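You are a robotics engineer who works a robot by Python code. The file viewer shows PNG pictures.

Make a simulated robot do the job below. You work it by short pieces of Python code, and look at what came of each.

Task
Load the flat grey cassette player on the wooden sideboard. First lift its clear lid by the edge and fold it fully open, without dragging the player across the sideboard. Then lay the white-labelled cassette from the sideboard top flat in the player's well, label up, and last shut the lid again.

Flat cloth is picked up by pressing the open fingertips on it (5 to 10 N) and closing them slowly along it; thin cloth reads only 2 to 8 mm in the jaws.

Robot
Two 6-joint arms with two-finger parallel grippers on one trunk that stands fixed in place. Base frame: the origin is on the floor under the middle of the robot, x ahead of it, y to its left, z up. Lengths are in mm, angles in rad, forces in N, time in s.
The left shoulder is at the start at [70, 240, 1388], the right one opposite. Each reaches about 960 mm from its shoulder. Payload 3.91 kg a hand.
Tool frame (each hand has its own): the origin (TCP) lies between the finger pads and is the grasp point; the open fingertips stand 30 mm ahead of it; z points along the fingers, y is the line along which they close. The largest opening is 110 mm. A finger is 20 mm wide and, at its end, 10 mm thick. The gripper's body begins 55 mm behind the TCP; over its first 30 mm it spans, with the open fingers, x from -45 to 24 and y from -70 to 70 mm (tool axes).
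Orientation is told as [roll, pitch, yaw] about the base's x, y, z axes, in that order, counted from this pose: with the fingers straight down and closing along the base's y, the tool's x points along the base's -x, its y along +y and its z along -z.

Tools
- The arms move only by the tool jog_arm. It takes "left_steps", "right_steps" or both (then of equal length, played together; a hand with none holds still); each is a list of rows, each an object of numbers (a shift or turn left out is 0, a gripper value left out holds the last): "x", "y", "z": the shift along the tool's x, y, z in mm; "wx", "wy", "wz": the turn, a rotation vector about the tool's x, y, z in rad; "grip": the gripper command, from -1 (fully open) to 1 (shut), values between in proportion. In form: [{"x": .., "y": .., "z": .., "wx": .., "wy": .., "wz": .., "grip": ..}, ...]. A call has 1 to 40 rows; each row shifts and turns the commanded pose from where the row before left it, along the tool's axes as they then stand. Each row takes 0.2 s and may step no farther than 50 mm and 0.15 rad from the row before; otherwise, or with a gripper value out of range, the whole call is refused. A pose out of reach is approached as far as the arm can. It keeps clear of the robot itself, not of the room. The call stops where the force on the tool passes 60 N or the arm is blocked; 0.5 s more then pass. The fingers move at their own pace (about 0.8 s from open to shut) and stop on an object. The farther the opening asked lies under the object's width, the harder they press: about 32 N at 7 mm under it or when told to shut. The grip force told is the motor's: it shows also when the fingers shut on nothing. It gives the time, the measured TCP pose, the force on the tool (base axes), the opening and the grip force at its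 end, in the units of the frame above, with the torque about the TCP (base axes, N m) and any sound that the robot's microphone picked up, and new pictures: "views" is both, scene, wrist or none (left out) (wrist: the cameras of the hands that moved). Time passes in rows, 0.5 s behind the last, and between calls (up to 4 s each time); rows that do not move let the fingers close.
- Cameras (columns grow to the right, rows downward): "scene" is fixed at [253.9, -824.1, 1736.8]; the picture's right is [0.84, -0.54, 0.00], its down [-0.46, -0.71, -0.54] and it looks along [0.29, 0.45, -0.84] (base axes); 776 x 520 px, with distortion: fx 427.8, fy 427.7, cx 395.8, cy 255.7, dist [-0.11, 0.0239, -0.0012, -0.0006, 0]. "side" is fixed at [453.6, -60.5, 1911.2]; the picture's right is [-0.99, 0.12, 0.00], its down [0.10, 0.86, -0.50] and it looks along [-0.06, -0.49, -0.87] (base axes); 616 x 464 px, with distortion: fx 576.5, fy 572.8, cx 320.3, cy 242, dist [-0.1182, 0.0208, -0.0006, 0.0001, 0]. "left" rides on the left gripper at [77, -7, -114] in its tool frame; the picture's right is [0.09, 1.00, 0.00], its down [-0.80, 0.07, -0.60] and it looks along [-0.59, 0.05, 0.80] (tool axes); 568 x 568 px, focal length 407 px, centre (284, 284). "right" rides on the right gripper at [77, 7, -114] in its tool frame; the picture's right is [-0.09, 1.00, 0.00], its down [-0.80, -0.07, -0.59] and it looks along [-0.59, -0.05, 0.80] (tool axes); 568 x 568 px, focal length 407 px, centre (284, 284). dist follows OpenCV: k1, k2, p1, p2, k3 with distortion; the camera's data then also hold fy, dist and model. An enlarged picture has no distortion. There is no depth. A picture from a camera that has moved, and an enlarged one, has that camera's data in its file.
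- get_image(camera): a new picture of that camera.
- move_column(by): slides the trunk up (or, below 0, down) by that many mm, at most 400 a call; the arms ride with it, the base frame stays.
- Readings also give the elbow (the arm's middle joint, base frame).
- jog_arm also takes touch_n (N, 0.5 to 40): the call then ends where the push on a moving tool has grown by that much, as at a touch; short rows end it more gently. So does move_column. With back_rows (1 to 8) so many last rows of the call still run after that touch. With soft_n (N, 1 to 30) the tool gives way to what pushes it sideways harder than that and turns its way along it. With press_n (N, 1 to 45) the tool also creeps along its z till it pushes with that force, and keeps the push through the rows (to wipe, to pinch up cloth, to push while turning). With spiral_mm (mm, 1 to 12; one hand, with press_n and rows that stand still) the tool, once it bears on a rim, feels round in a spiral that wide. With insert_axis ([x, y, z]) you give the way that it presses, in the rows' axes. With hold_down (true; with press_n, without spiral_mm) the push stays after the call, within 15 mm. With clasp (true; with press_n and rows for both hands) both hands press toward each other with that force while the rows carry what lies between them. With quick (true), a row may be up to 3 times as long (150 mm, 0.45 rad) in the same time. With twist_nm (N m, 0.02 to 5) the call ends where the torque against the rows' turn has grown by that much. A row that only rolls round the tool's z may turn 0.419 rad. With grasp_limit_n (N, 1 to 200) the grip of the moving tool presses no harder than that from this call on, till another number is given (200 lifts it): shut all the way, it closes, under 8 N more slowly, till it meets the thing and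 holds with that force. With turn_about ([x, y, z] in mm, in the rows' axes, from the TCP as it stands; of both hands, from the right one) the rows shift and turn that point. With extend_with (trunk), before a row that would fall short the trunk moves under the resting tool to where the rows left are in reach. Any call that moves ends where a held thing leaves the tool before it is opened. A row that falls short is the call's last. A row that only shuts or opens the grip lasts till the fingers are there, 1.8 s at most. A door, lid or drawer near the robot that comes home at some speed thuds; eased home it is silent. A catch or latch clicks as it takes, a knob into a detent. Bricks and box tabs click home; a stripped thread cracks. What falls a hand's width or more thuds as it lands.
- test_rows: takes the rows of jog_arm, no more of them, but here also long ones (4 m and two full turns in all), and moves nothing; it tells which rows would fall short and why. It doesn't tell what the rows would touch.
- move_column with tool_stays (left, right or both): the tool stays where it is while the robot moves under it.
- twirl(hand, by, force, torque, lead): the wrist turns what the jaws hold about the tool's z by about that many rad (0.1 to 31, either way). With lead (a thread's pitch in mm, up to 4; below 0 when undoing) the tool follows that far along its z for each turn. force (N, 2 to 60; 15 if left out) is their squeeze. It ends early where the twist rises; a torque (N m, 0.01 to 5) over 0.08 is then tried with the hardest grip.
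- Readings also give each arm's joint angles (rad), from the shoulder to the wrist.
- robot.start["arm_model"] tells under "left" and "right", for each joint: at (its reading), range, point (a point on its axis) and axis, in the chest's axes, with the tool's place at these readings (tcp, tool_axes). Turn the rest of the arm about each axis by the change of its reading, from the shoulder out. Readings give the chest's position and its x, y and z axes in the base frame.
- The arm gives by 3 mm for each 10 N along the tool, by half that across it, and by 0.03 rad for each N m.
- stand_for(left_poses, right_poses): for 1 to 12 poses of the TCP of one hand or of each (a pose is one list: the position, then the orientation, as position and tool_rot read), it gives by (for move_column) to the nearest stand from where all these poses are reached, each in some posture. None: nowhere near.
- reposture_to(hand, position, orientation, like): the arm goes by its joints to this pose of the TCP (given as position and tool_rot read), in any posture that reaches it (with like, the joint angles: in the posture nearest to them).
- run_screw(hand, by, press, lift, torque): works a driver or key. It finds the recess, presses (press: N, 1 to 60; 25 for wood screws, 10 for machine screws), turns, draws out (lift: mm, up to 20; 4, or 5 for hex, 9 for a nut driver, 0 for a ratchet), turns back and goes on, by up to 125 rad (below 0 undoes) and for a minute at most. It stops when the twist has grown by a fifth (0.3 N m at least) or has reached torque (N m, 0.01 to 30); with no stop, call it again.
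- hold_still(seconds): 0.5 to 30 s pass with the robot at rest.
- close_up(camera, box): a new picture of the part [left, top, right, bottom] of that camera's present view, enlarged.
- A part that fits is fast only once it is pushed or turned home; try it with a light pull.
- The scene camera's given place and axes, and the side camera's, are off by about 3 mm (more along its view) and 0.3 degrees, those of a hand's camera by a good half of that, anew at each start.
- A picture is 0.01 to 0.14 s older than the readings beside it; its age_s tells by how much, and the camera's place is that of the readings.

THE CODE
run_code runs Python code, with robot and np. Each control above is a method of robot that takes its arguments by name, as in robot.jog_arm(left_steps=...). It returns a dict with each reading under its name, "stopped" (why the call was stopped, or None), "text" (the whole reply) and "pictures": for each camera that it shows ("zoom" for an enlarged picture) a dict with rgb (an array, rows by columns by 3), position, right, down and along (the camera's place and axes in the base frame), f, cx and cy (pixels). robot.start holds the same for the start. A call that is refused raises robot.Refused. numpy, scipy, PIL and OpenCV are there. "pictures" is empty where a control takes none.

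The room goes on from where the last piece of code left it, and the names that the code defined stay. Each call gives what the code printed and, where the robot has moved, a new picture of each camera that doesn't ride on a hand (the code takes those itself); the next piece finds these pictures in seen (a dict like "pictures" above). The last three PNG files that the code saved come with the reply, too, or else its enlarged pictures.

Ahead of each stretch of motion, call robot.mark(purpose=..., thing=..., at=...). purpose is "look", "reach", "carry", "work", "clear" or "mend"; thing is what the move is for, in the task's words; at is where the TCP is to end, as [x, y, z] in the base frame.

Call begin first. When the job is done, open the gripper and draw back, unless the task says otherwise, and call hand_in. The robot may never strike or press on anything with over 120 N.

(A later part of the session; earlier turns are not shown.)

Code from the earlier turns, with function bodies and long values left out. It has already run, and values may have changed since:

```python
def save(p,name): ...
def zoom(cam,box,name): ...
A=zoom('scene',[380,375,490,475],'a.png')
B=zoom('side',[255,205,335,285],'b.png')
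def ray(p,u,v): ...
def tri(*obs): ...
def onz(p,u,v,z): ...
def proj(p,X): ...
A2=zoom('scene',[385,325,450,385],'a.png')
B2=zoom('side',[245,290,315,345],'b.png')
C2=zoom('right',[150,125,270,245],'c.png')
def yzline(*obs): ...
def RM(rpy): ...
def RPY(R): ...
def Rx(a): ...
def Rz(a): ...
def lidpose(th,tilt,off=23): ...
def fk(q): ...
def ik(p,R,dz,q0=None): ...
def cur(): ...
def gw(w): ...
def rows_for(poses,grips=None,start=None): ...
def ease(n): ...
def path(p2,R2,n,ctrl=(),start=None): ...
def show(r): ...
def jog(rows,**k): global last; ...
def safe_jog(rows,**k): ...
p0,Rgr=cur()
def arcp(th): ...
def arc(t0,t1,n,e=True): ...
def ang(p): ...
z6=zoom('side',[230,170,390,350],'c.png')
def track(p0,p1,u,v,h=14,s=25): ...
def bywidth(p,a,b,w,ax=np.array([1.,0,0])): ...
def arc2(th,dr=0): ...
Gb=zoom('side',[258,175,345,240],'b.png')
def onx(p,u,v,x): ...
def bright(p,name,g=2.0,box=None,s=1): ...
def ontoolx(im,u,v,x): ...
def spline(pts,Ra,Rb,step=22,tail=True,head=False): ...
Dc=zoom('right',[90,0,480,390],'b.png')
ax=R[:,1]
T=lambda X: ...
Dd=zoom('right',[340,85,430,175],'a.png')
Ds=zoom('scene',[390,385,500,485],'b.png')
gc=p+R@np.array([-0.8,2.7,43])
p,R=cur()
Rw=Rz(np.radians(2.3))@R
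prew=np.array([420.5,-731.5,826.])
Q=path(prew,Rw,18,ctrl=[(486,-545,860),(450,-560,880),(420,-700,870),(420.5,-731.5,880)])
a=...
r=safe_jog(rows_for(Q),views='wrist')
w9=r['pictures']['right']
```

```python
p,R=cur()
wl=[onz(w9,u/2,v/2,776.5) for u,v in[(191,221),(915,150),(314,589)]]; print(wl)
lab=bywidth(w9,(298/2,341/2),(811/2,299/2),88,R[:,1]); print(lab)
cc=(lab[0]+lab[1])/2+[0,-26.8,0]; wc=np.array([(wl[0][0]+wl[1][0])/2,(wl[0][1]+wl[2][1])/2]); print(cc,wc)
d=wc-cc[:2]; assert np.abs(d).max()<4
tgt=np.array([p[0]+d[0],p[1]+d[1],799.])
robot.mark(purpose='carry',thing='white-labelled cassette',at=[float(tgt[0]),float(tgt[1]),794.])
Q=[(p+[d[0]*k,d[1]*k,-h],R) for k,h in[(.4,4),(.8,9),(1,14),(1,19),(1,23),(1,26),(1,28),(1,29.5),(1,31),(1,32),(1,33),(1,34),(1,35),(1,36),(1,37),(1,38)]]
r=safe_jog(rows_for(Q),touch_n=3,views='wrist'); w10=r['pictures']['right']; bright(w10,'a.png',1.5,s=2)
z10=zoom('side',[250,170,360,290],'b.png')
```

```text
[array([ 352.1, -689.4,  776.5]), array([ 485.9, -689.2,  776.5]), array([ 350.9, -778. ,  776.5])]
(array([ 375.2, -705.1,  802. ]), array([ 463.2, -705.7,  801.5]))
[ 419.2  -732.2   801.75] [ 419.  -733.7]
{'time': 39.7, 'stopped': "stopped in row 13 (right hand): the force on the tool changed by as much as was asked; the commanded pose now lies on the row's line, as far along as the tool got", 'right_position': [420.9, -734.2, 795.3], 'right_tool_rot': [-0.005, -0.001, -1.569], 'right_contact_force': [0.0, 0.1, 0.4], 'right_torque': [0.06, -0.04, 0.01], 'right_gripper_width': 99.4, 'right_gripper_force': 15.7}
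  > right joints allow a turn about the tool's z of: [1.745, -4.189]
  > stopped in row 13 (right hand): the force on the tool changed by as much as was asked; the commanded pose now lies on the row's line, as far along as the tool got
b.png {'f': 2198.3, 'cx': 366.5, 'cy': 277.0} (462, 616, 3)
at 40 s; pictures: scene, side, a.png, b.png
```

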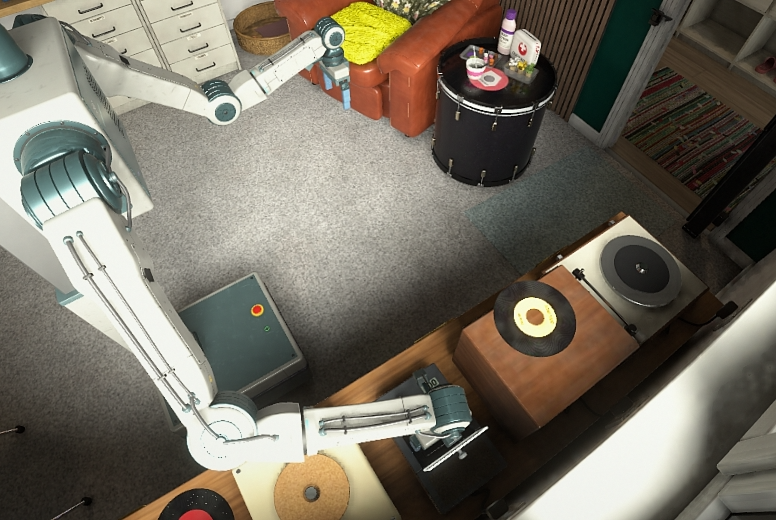

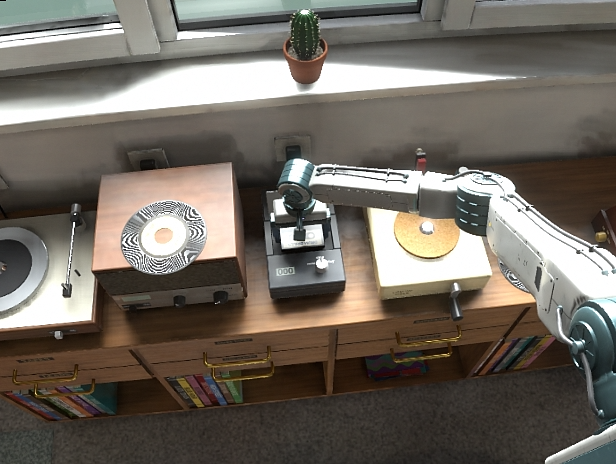

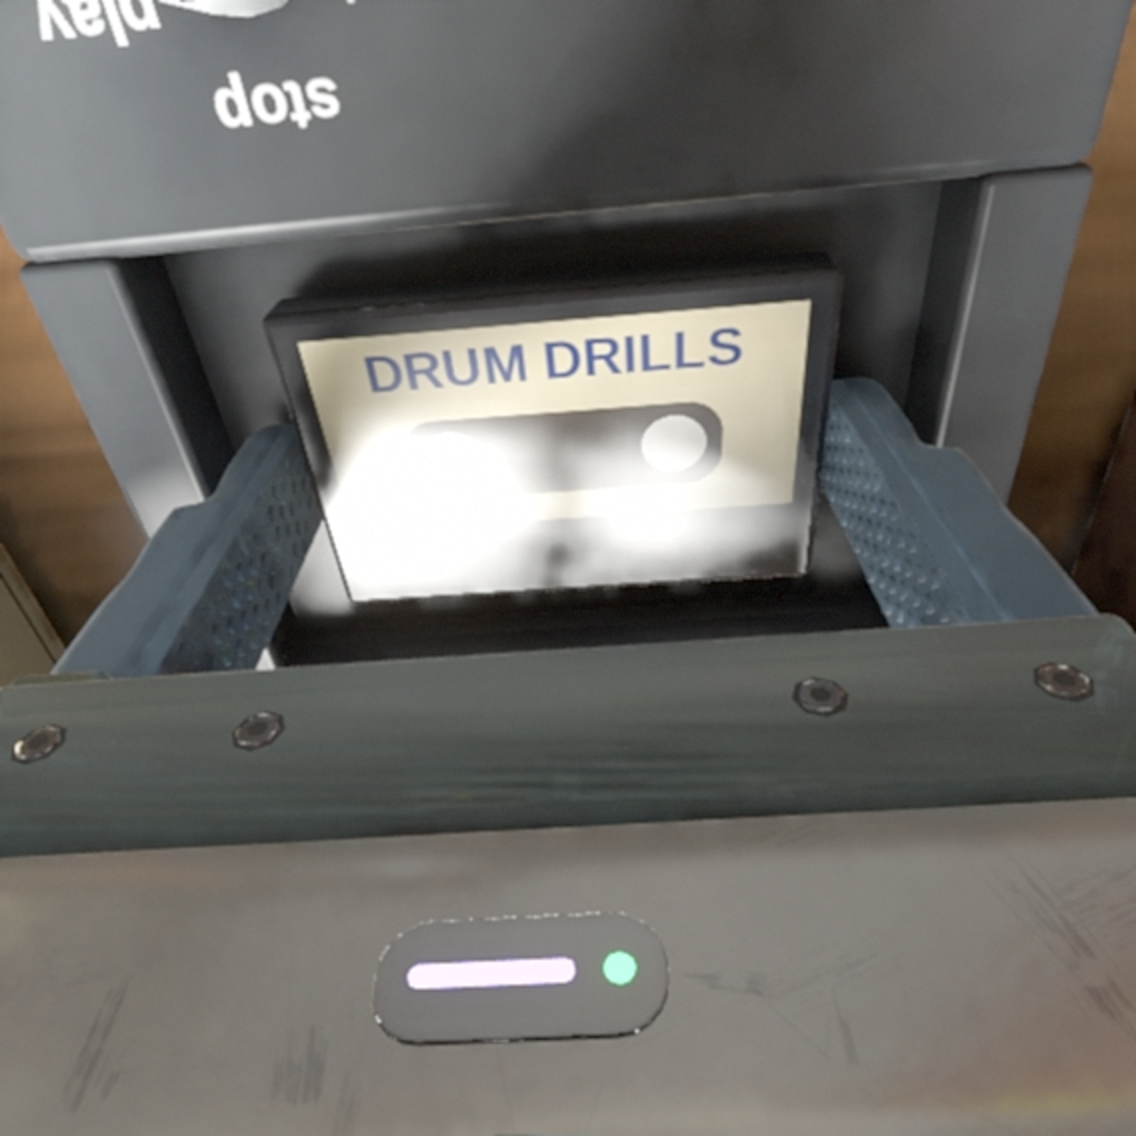

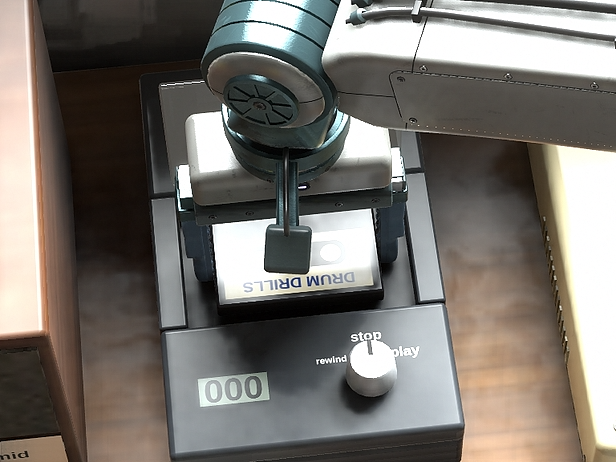

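```python
p,R=cur()
robot.mark(purpose='clear',thing='white-labelled cassette',at=p.tolist())
r=jog([{'grip':gw(106)}],views='wrist'); bright(r['pictures']['right'],'c.png',1.5)
p,R=cur(); assert r['right_gripper_width']>103.5
prek=np.array([421,-809,904.]); up=p+[0,0,24]
P=[(p+[0,0,h],R) for h in(4,12,24)]
Q=spline([up,p+[0,-2,55],(421,-745,890),(421,-768,918),(421,-795,921),prek],R,Rgr,step=15)
for a,b in Q: print(a.round())
assert all(a[2]>914 for a,b in Q if -803<a[1]<-770)
robot.mark(purpose='reach',thing='clear lid of the cassette player',at=[421,-808,886.5])
r=safe_jog(rows_for(P+Q,[None]*3+[gw(32)]*len(Q)),views='wrist'); w11=r['pictures']['right']; save(w11,'a.png')
D7=zoom('right',[200,140,380,320],'b.png')
Gc=zoom('side',[258,175,345,240],'c.png'); print('lid',track(Gb,Gc,62,120,12,12),track(Gb,Gc,503,82,12,12),'player',track(Gb,Gc,88,332,12,12),track(Gb,Gc,506,290,12,12))
```

```text
{'time': 40.5, 'stopped': None, 'right_position': [419.8, -734.3, 795.1], 'right_tool_rot': [-0.008, -0.001, -1.57], 'right_contact_force': [0.8, 0.4, -0.8], 'right_torque': [0.03, -0.01, 0.01], 'right_gripper_width': 106.1, 'right_gripper_force': 0.0}
  > right joints allow a turn about the tool's z of: [1.745, -4.189]
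[ 420. -735.  828.]
[ 420. -735.  840.]
[ 420. -737.  854.]
[ 420. -739.  870.]
[ 421. -743.  885.]
[ 421. -750.  899.]
[ 421. -759.  912.]
[ 421. -773.  920.]
[ 421. -789.  923.]
[ 421. -801.  917.]
[ 421. -806.  909.]
[ 421. -809.  904.]
{'time': 44.3, 'stopped': None, 'right_position': [422.3, -807.0, 902.8], 'right_tool_rot': [0.01, 0.002, -1.571], 'right_contact_force': [0.5, -0.1, 0.0], 'right_torque': [0.02, 0.03, 0.01], 'right_gripper_width': 48.8, 'right_gripper_force': 0.1}
  > right joints allow a turn about the tool's z of: [1.92, -4.014]
b.png {'f': 1285.6, 'cx': 265.1, 'cy': 454.4} (568, 568, 3)
c.png {'f': 4054.7, 'cx': 440.6, 'cy': 475.8} (462, 616, 3)
lid (np.float64(62.0), np.float64(120.0), 1.0) (np.float64(503.0), np.float64(82.0), 1.0) player (np.float64(88.0), np.float64(331.9), 1.0) (np.float64(506.0), np.float64(290.0), 1.0)
at 45 s; pictures: scene, side, a.png, b.png, c.png
```

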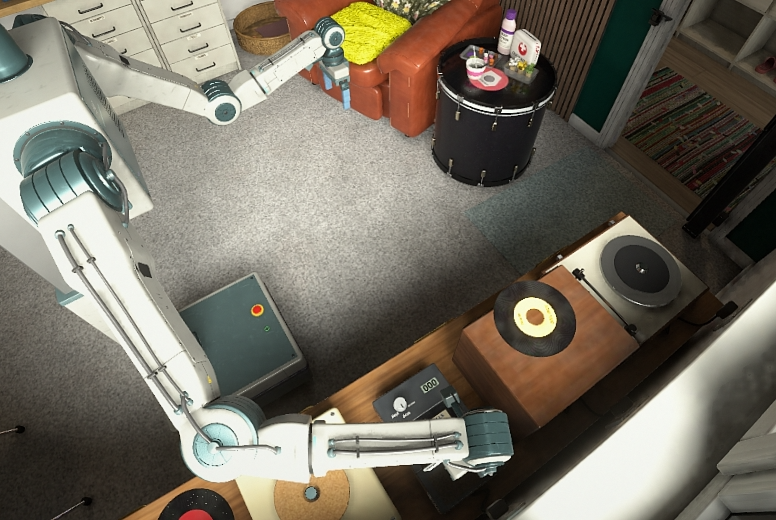

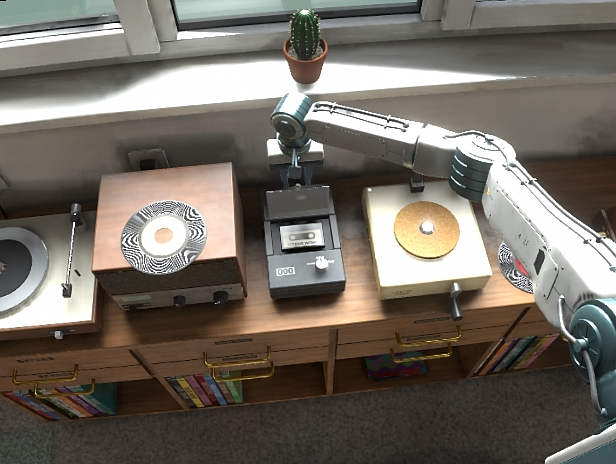

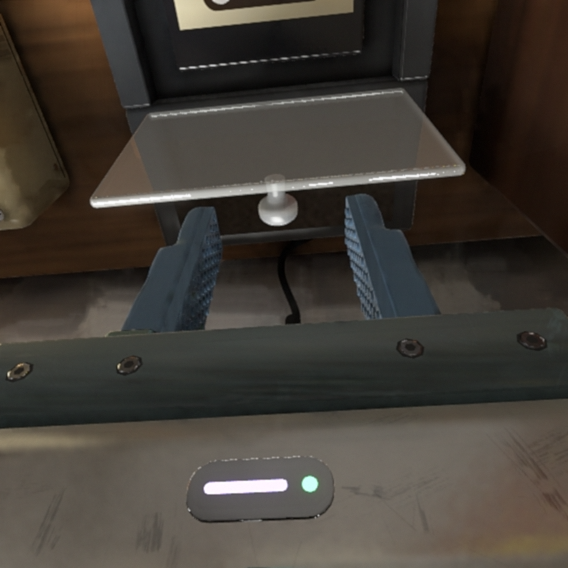

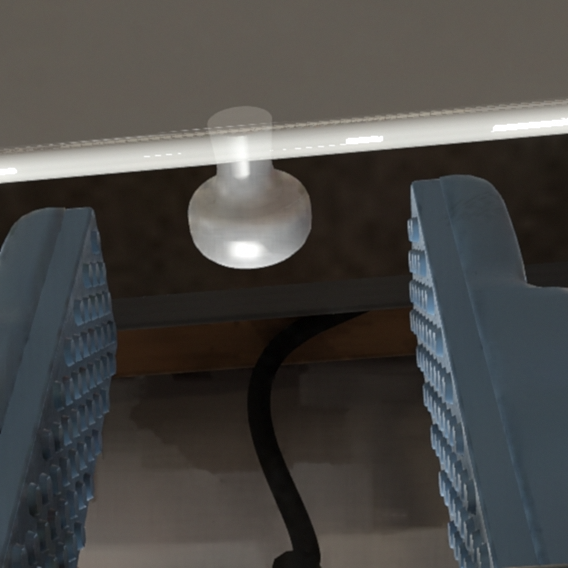

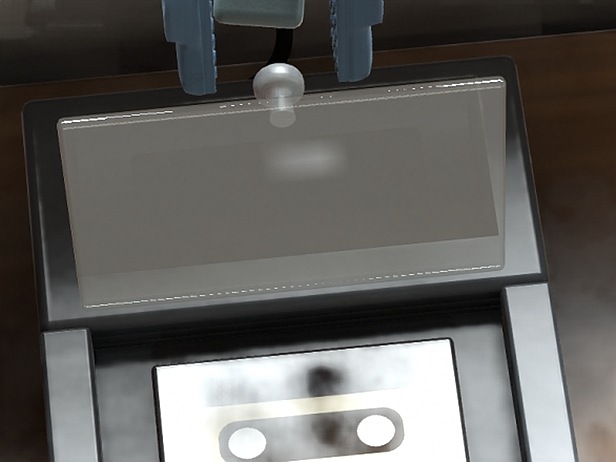

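```python
p,R=cur()
t=bywidth(w11,(90,202),(465.5,169),139); e=T((t[0]+t[1])/2); print('edge',e)
def ontoolz(im,u,v,z):
    o,d=ray(im,u,v); o=R.T@(o-p); d=R.T@d; return (o+d*(z-o[2])/d[2]).round(1)
kbt=ontoolz(D7,250,215,e[2]+11.5); print('ball',kbt, 'earlier held at',ontoolz(D7,257,257,27.5),ontoolz(D7,258,279,23))
dx=kbt[0]-0.5; dy=kbt[1]-ontoolz(D7,258,279,23)[1]; dz=kbt[2]-23
print(dx,dy,dz); assert abs(dx)<2.5 and abs(dy)<3 and 12<dz<20
gk=p+R@np.array([dx,dy,dz]); robot.mark(purpose='reach',thing='clear lid of the cassette player',at=gk.tolist())
r=safe_jog(rows_for(path(gk,R,5),[gw(28)]*5))
r=jog([{'grip':1.0}],grasp_limit_n=3.5,views='wrist'); w12=r['pictures']['right']; save(w12,'a.png')
D8=zoom('right',[200,140,380,320],'b.png')
```

```text
edge [15.3 -3.4 29.1]
ball [ 0.5 -3.3 40.6] earlier held at [ 1.2 -2.2 27.5] [ 0.6 -2.1 23. ]
0.0 -1.1999999999999997 17.6
{'time': 46.3, 'stopped': None, 'right_position': [420.2, -806.8, 885.5], 'right_tool_rot': [0.01, 0.002, -1.569], 'right_contact_force': [-0.5, 0.2, 0.5], 'right_torque': [0.0, 0.0, -0.01], 'right_gripper_width': 27.7, 'right_gripper_force': 0.1}
  > right joints allow a turn about the tool's z of: [1.92, -4.014]
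{'time': 47.8, 'stopped': None, 'right_position': [419.9, -806.7, 885.4], 'right_tool_rot': [0.015, 0.0, -1.57], 'right_contact_force': [-0.9, 0.4, 0.9], 'right_torque': [0.01, 0.01, -0.01], 'right_gripper_width': 15.8, 'right_gripper_force': 3.5}
  > right joints allow a turn about the tool's z of: [1.92, -4.014]
b.png {'f': 1285.6, 'cx': 265.1, 'cy': 454.4} (568, 568, 3)
at 48 s; pictures: scene, side, a.png, b.png
```

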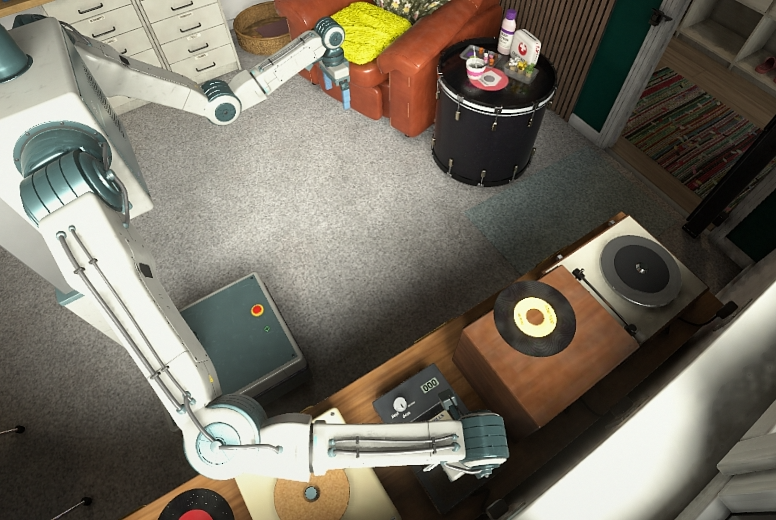

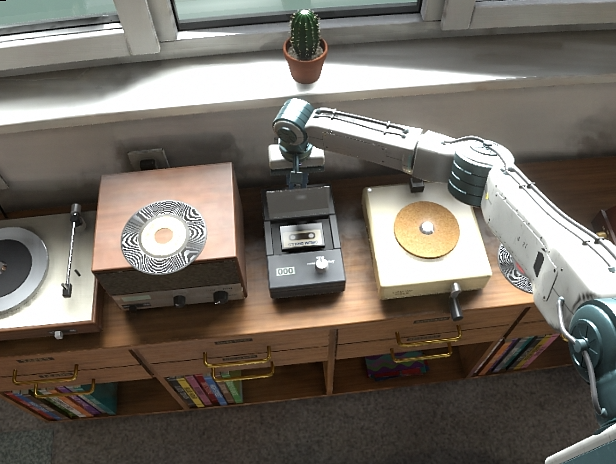

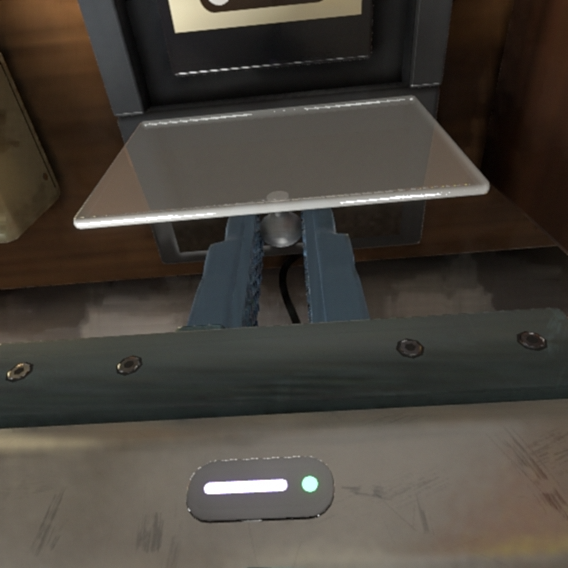

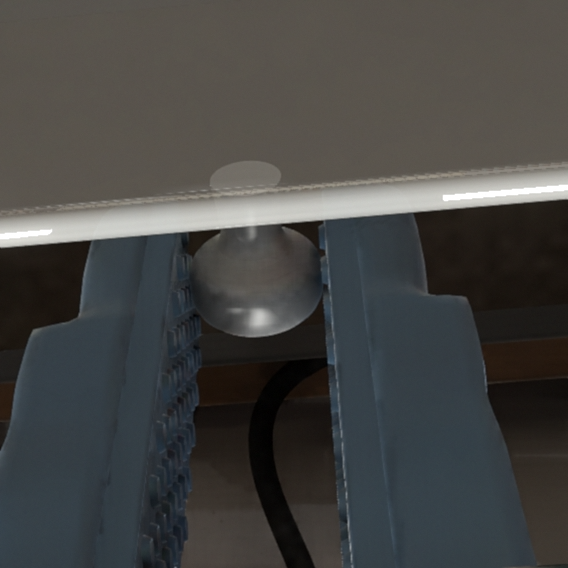

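```python
ps,Rs=cur(); Ct=np.array([ps[0],-783.4,804.5]); Rs=RM([0.01,0.001,-1.57])
def arc3(d): return Ct+Rx(-np.radians(d))@(ps-Ct)
robot.mark(purpose='work',thing='clear lid of the cassette player',at=arc3(95.5).tolist())
ds=np.r_[1.5,np.linspace(4,88,22),90,91]
r=safe_jog(rows_for([(arc3(d),Rs) for d in ds],start=(ps,Rs)),touch_n=8,views='wrist'); save(r['pictures']['right'],'a.png'); print(arc3(91))
if r['stopped'] is None and r['right_gripper_width']>12:
    r=safe_jog(rows_for([(arc3(d),Rs) for d in np.arange(92,100.1,0.8)],start=(arc3(91),Rs)),touch_n=4.5,views='wrist'); save(r['pictures']['right'],'a.png')
D9=zoom('right',[200,140,380,320],'b.png')
z12=zoom('side',[230,170,390,350],'c.png'); print(track(z6,z12,246,259,22),track(z6,z12,208,325,10,10))
Gs7=zoom('side',[258,205,345,270],'c.png')
```

```text
{'time': 54.0, 'stopped': None, 'right_position': [420.0, -704.5, 826.6], 'right_tool_rot': [0.012, -0.002, -1.57], 'right_contact_force': [-1.9, -3.2, -0.7], 'right_torque': [-0.07, 0.06, 0.05], 'right_gripper_width': 15.8, 'right_gripper_force': 2.7}
  > right joints allow a turn about the tool's z of: [1.571, -4.189]
[ 419.9        -702.10568039  826.38455162]
{'time': 56.7, 'stopped': "stopped in row 11 (right hand): the force on the tool changed by as much as was asked; the commanded pose now lies on the row's line, as far along as the tool got", 'right_position': [418.8, -701.1, 816.3], 'right_tool_rot': [0.012, 0.002, -1.57], 'right_contact_force': [-1.4, 0.3, -0.5], 'right_torque': [0.0, 0.05, 0.0], 'right_gripper_width': 15.8, 'right_gripper_force': 3.0}
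  > right joints allow a turn about the tool's z of: [1.571, -4.189]
  > heard: thud
  > stopped in row 11 (right hand): the force on the tool changed by as much as was asked; the commanded pose now lies on the row's line, as far along as the tool got
b.png {'f': 1285.6, 'cx': 265.1, 'cy': 454.4} (568, 568, 3)
c.png {'f': 1461.2, 'cx': 334.2, 'cy': 184.3} (462, 616, 3)
(np.float64(246.0), np.float64(258.9), 0.88) (np.float64(208.1), np.float64(324.8), 1.0)
c.png {'f': 4065.8, 'cx': 440.6, 'cy': 262.8} (462, 616, 3)
at 57 s; pictures: scene, side, a.png, b.png, c.png
```

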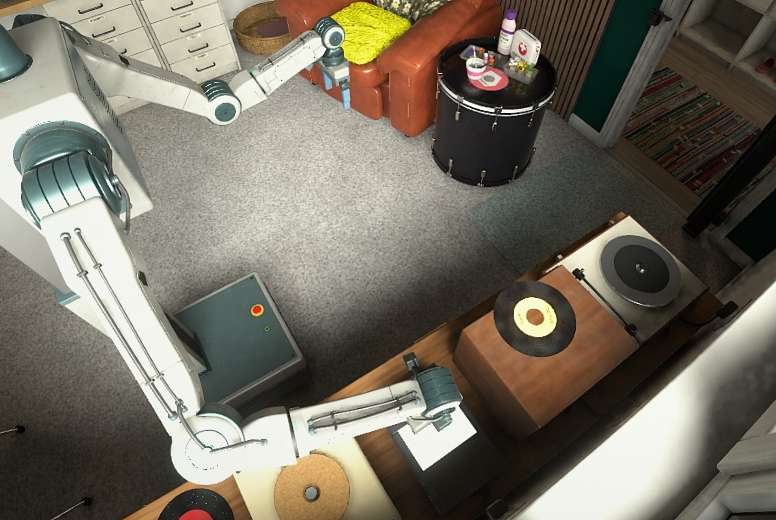

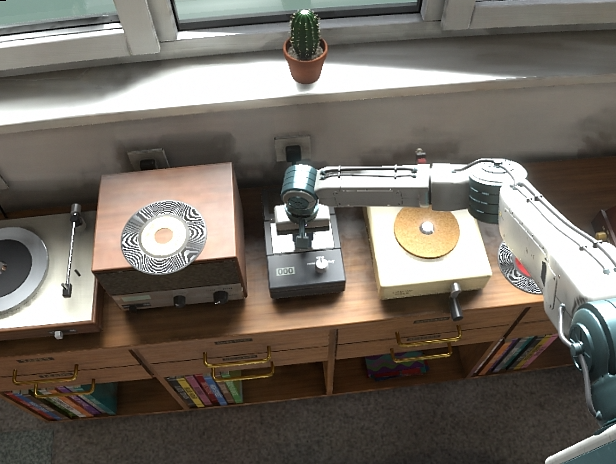

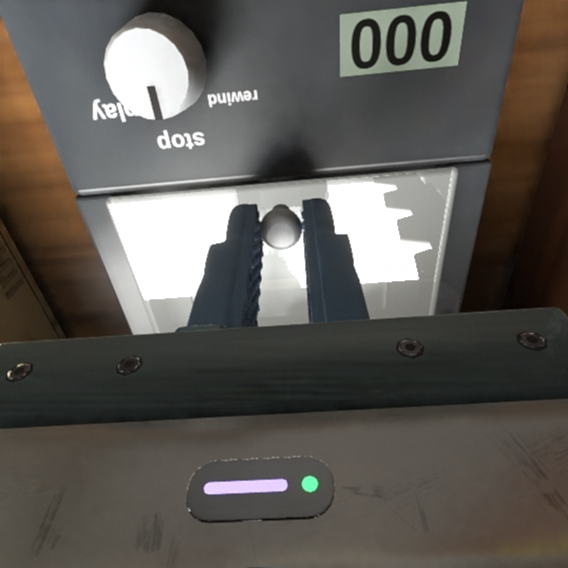

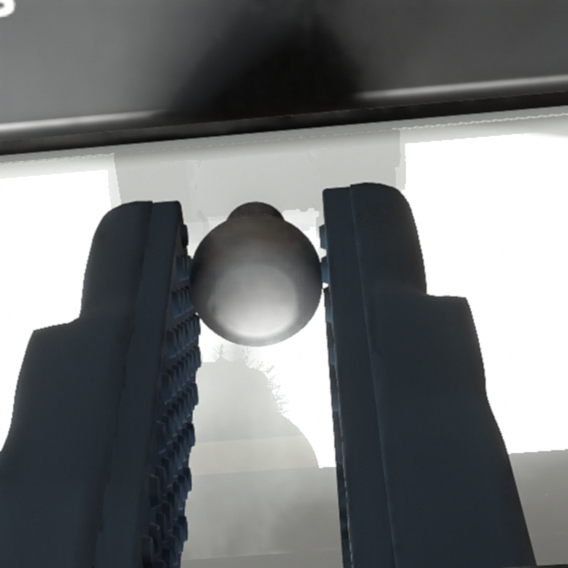

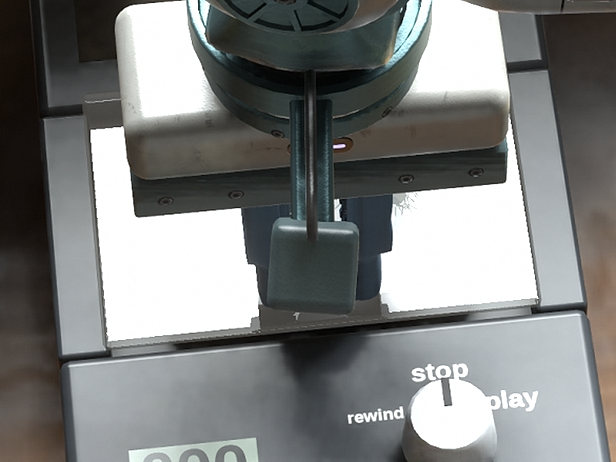

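```python
end=np.array([425,-560,925.])
robot.mark(purpose='clear',thing='clear lid of the cassette player',at=end.tolist())
r=jog([{'grip':gw(32)}])
p,R=cur(); n=12
r=safe_jog(rows_for(path(end,R,n,ctrl=[p+[0,0,70],(423,-670,905)]),[None]*3+[-1]*(n-3)),views='wrist',grasp_limit_n=200)
Af=zoom('scene',[380,375,490,475],'a.png'); Bf=zoom('side',[255,205,335,285],'b.png'); save(r['pictures']['right'],'c.png')
for nm,(a,b) in {'knob':((346,199),(355,225)),'counter':((353,46),(254,388))}.items():
    ta=track(A,Af,*a,24,16); tb=track(B,Bf,*b,24,16)
    print(nm,ta,tb,tri((A,*a),(B,*b))[0],tri((Af,*ta[:2]),(Bf,*tb[:2]))[0])
```

```text
{'time': 57.5, 'stopped': None, 'right_position': [421.1, -701.5, 817.7], 'right_tool_rot': [0.01, 0.002, -1.57], 'right_contact_force': [0.3, 0.0, 0.1], 'right_torque': [-0.02, 0.02, 0.01], 'right_gripper_width': 31.7, 'right_gripper_force': 0.1}
  > right joints allow a turn about the tool's z of: [1.571, -4.189]
{'time': 60.6, 'stopped': None, 'right_position': [425.4, -560.6, 924.5], 'right_tool_rot': [0.009, -0.003, -1.569], 'right_contact_force': [-0.2, 0.4, 0.2], 'right_torque': [0.0, -0.01, 0.02], 'right_gripper_width': 109.6, 'right_gripper_force': 0.0}
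  > right joints allow a turn about the tool's z of: [1.047, -4.712]
a.png {'f': 2074.8, 'cx': 190.1, 'cy': -584.7} (519, 776, 3)
b.png {'f': 3302.3, 'cx': 453.2, 'cy': 213.4} (462, 616, 3)
knob (np.float64(348.7), np.float64(201.0), 0.52) (np.float64(368.1), np.float64(211.4), 0.2) [ 417.6 -695.   797.2] [ 414.5 -696.7  805.1]
counter (np.float64(356.8), np.float64(51.7), 0.94) (np.float64(270.0), np.float64(404.0), 0.19) [ 462.7 -639.   777.3] [ 461.1 -638.8  765.7]
at 61 s; pictures: scene, side, a.png, b.png, c.png
```

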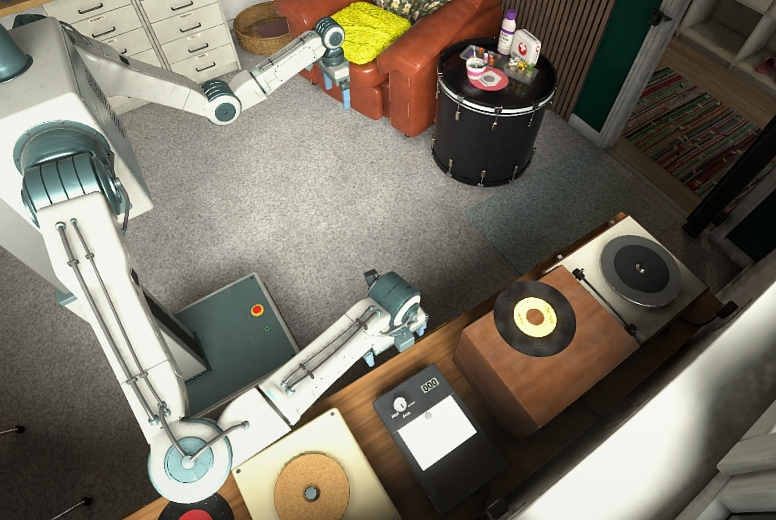

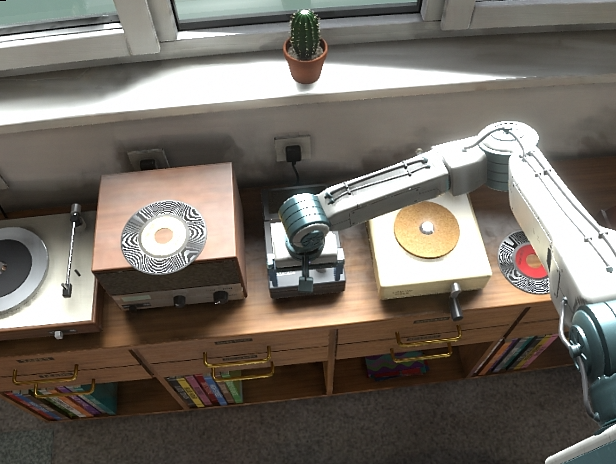

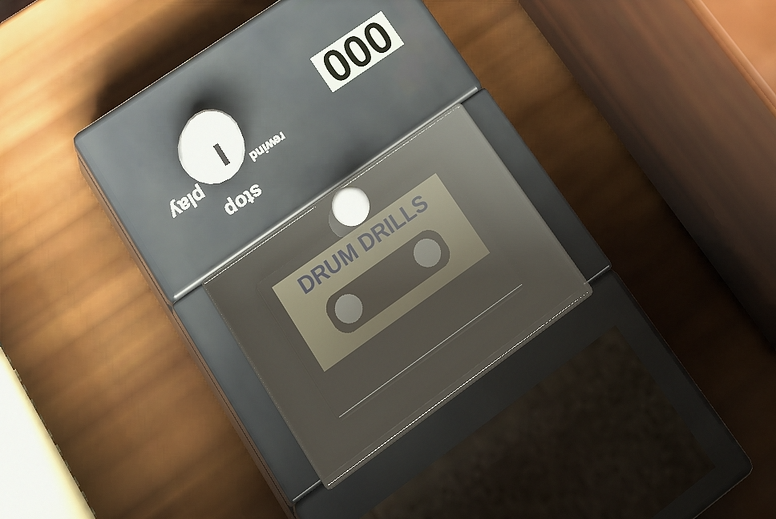

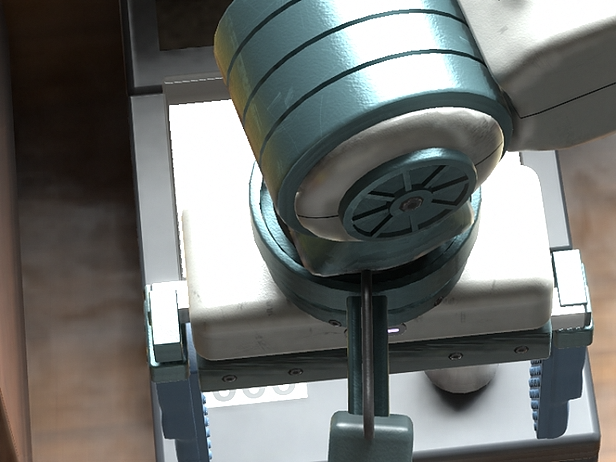

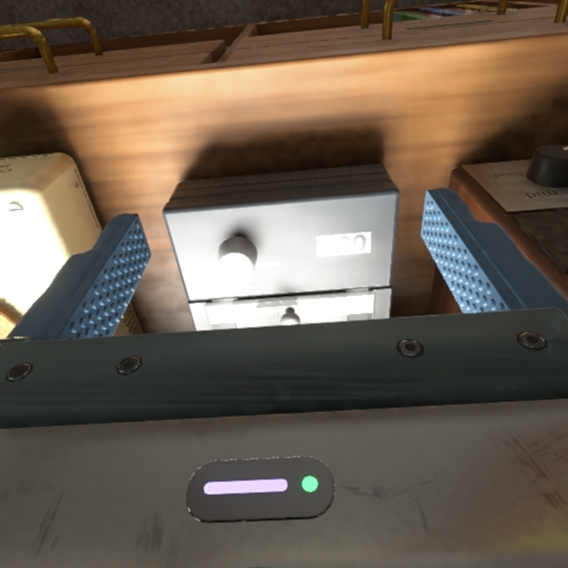

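Request:
hand_in()

```text
Handed in.
```

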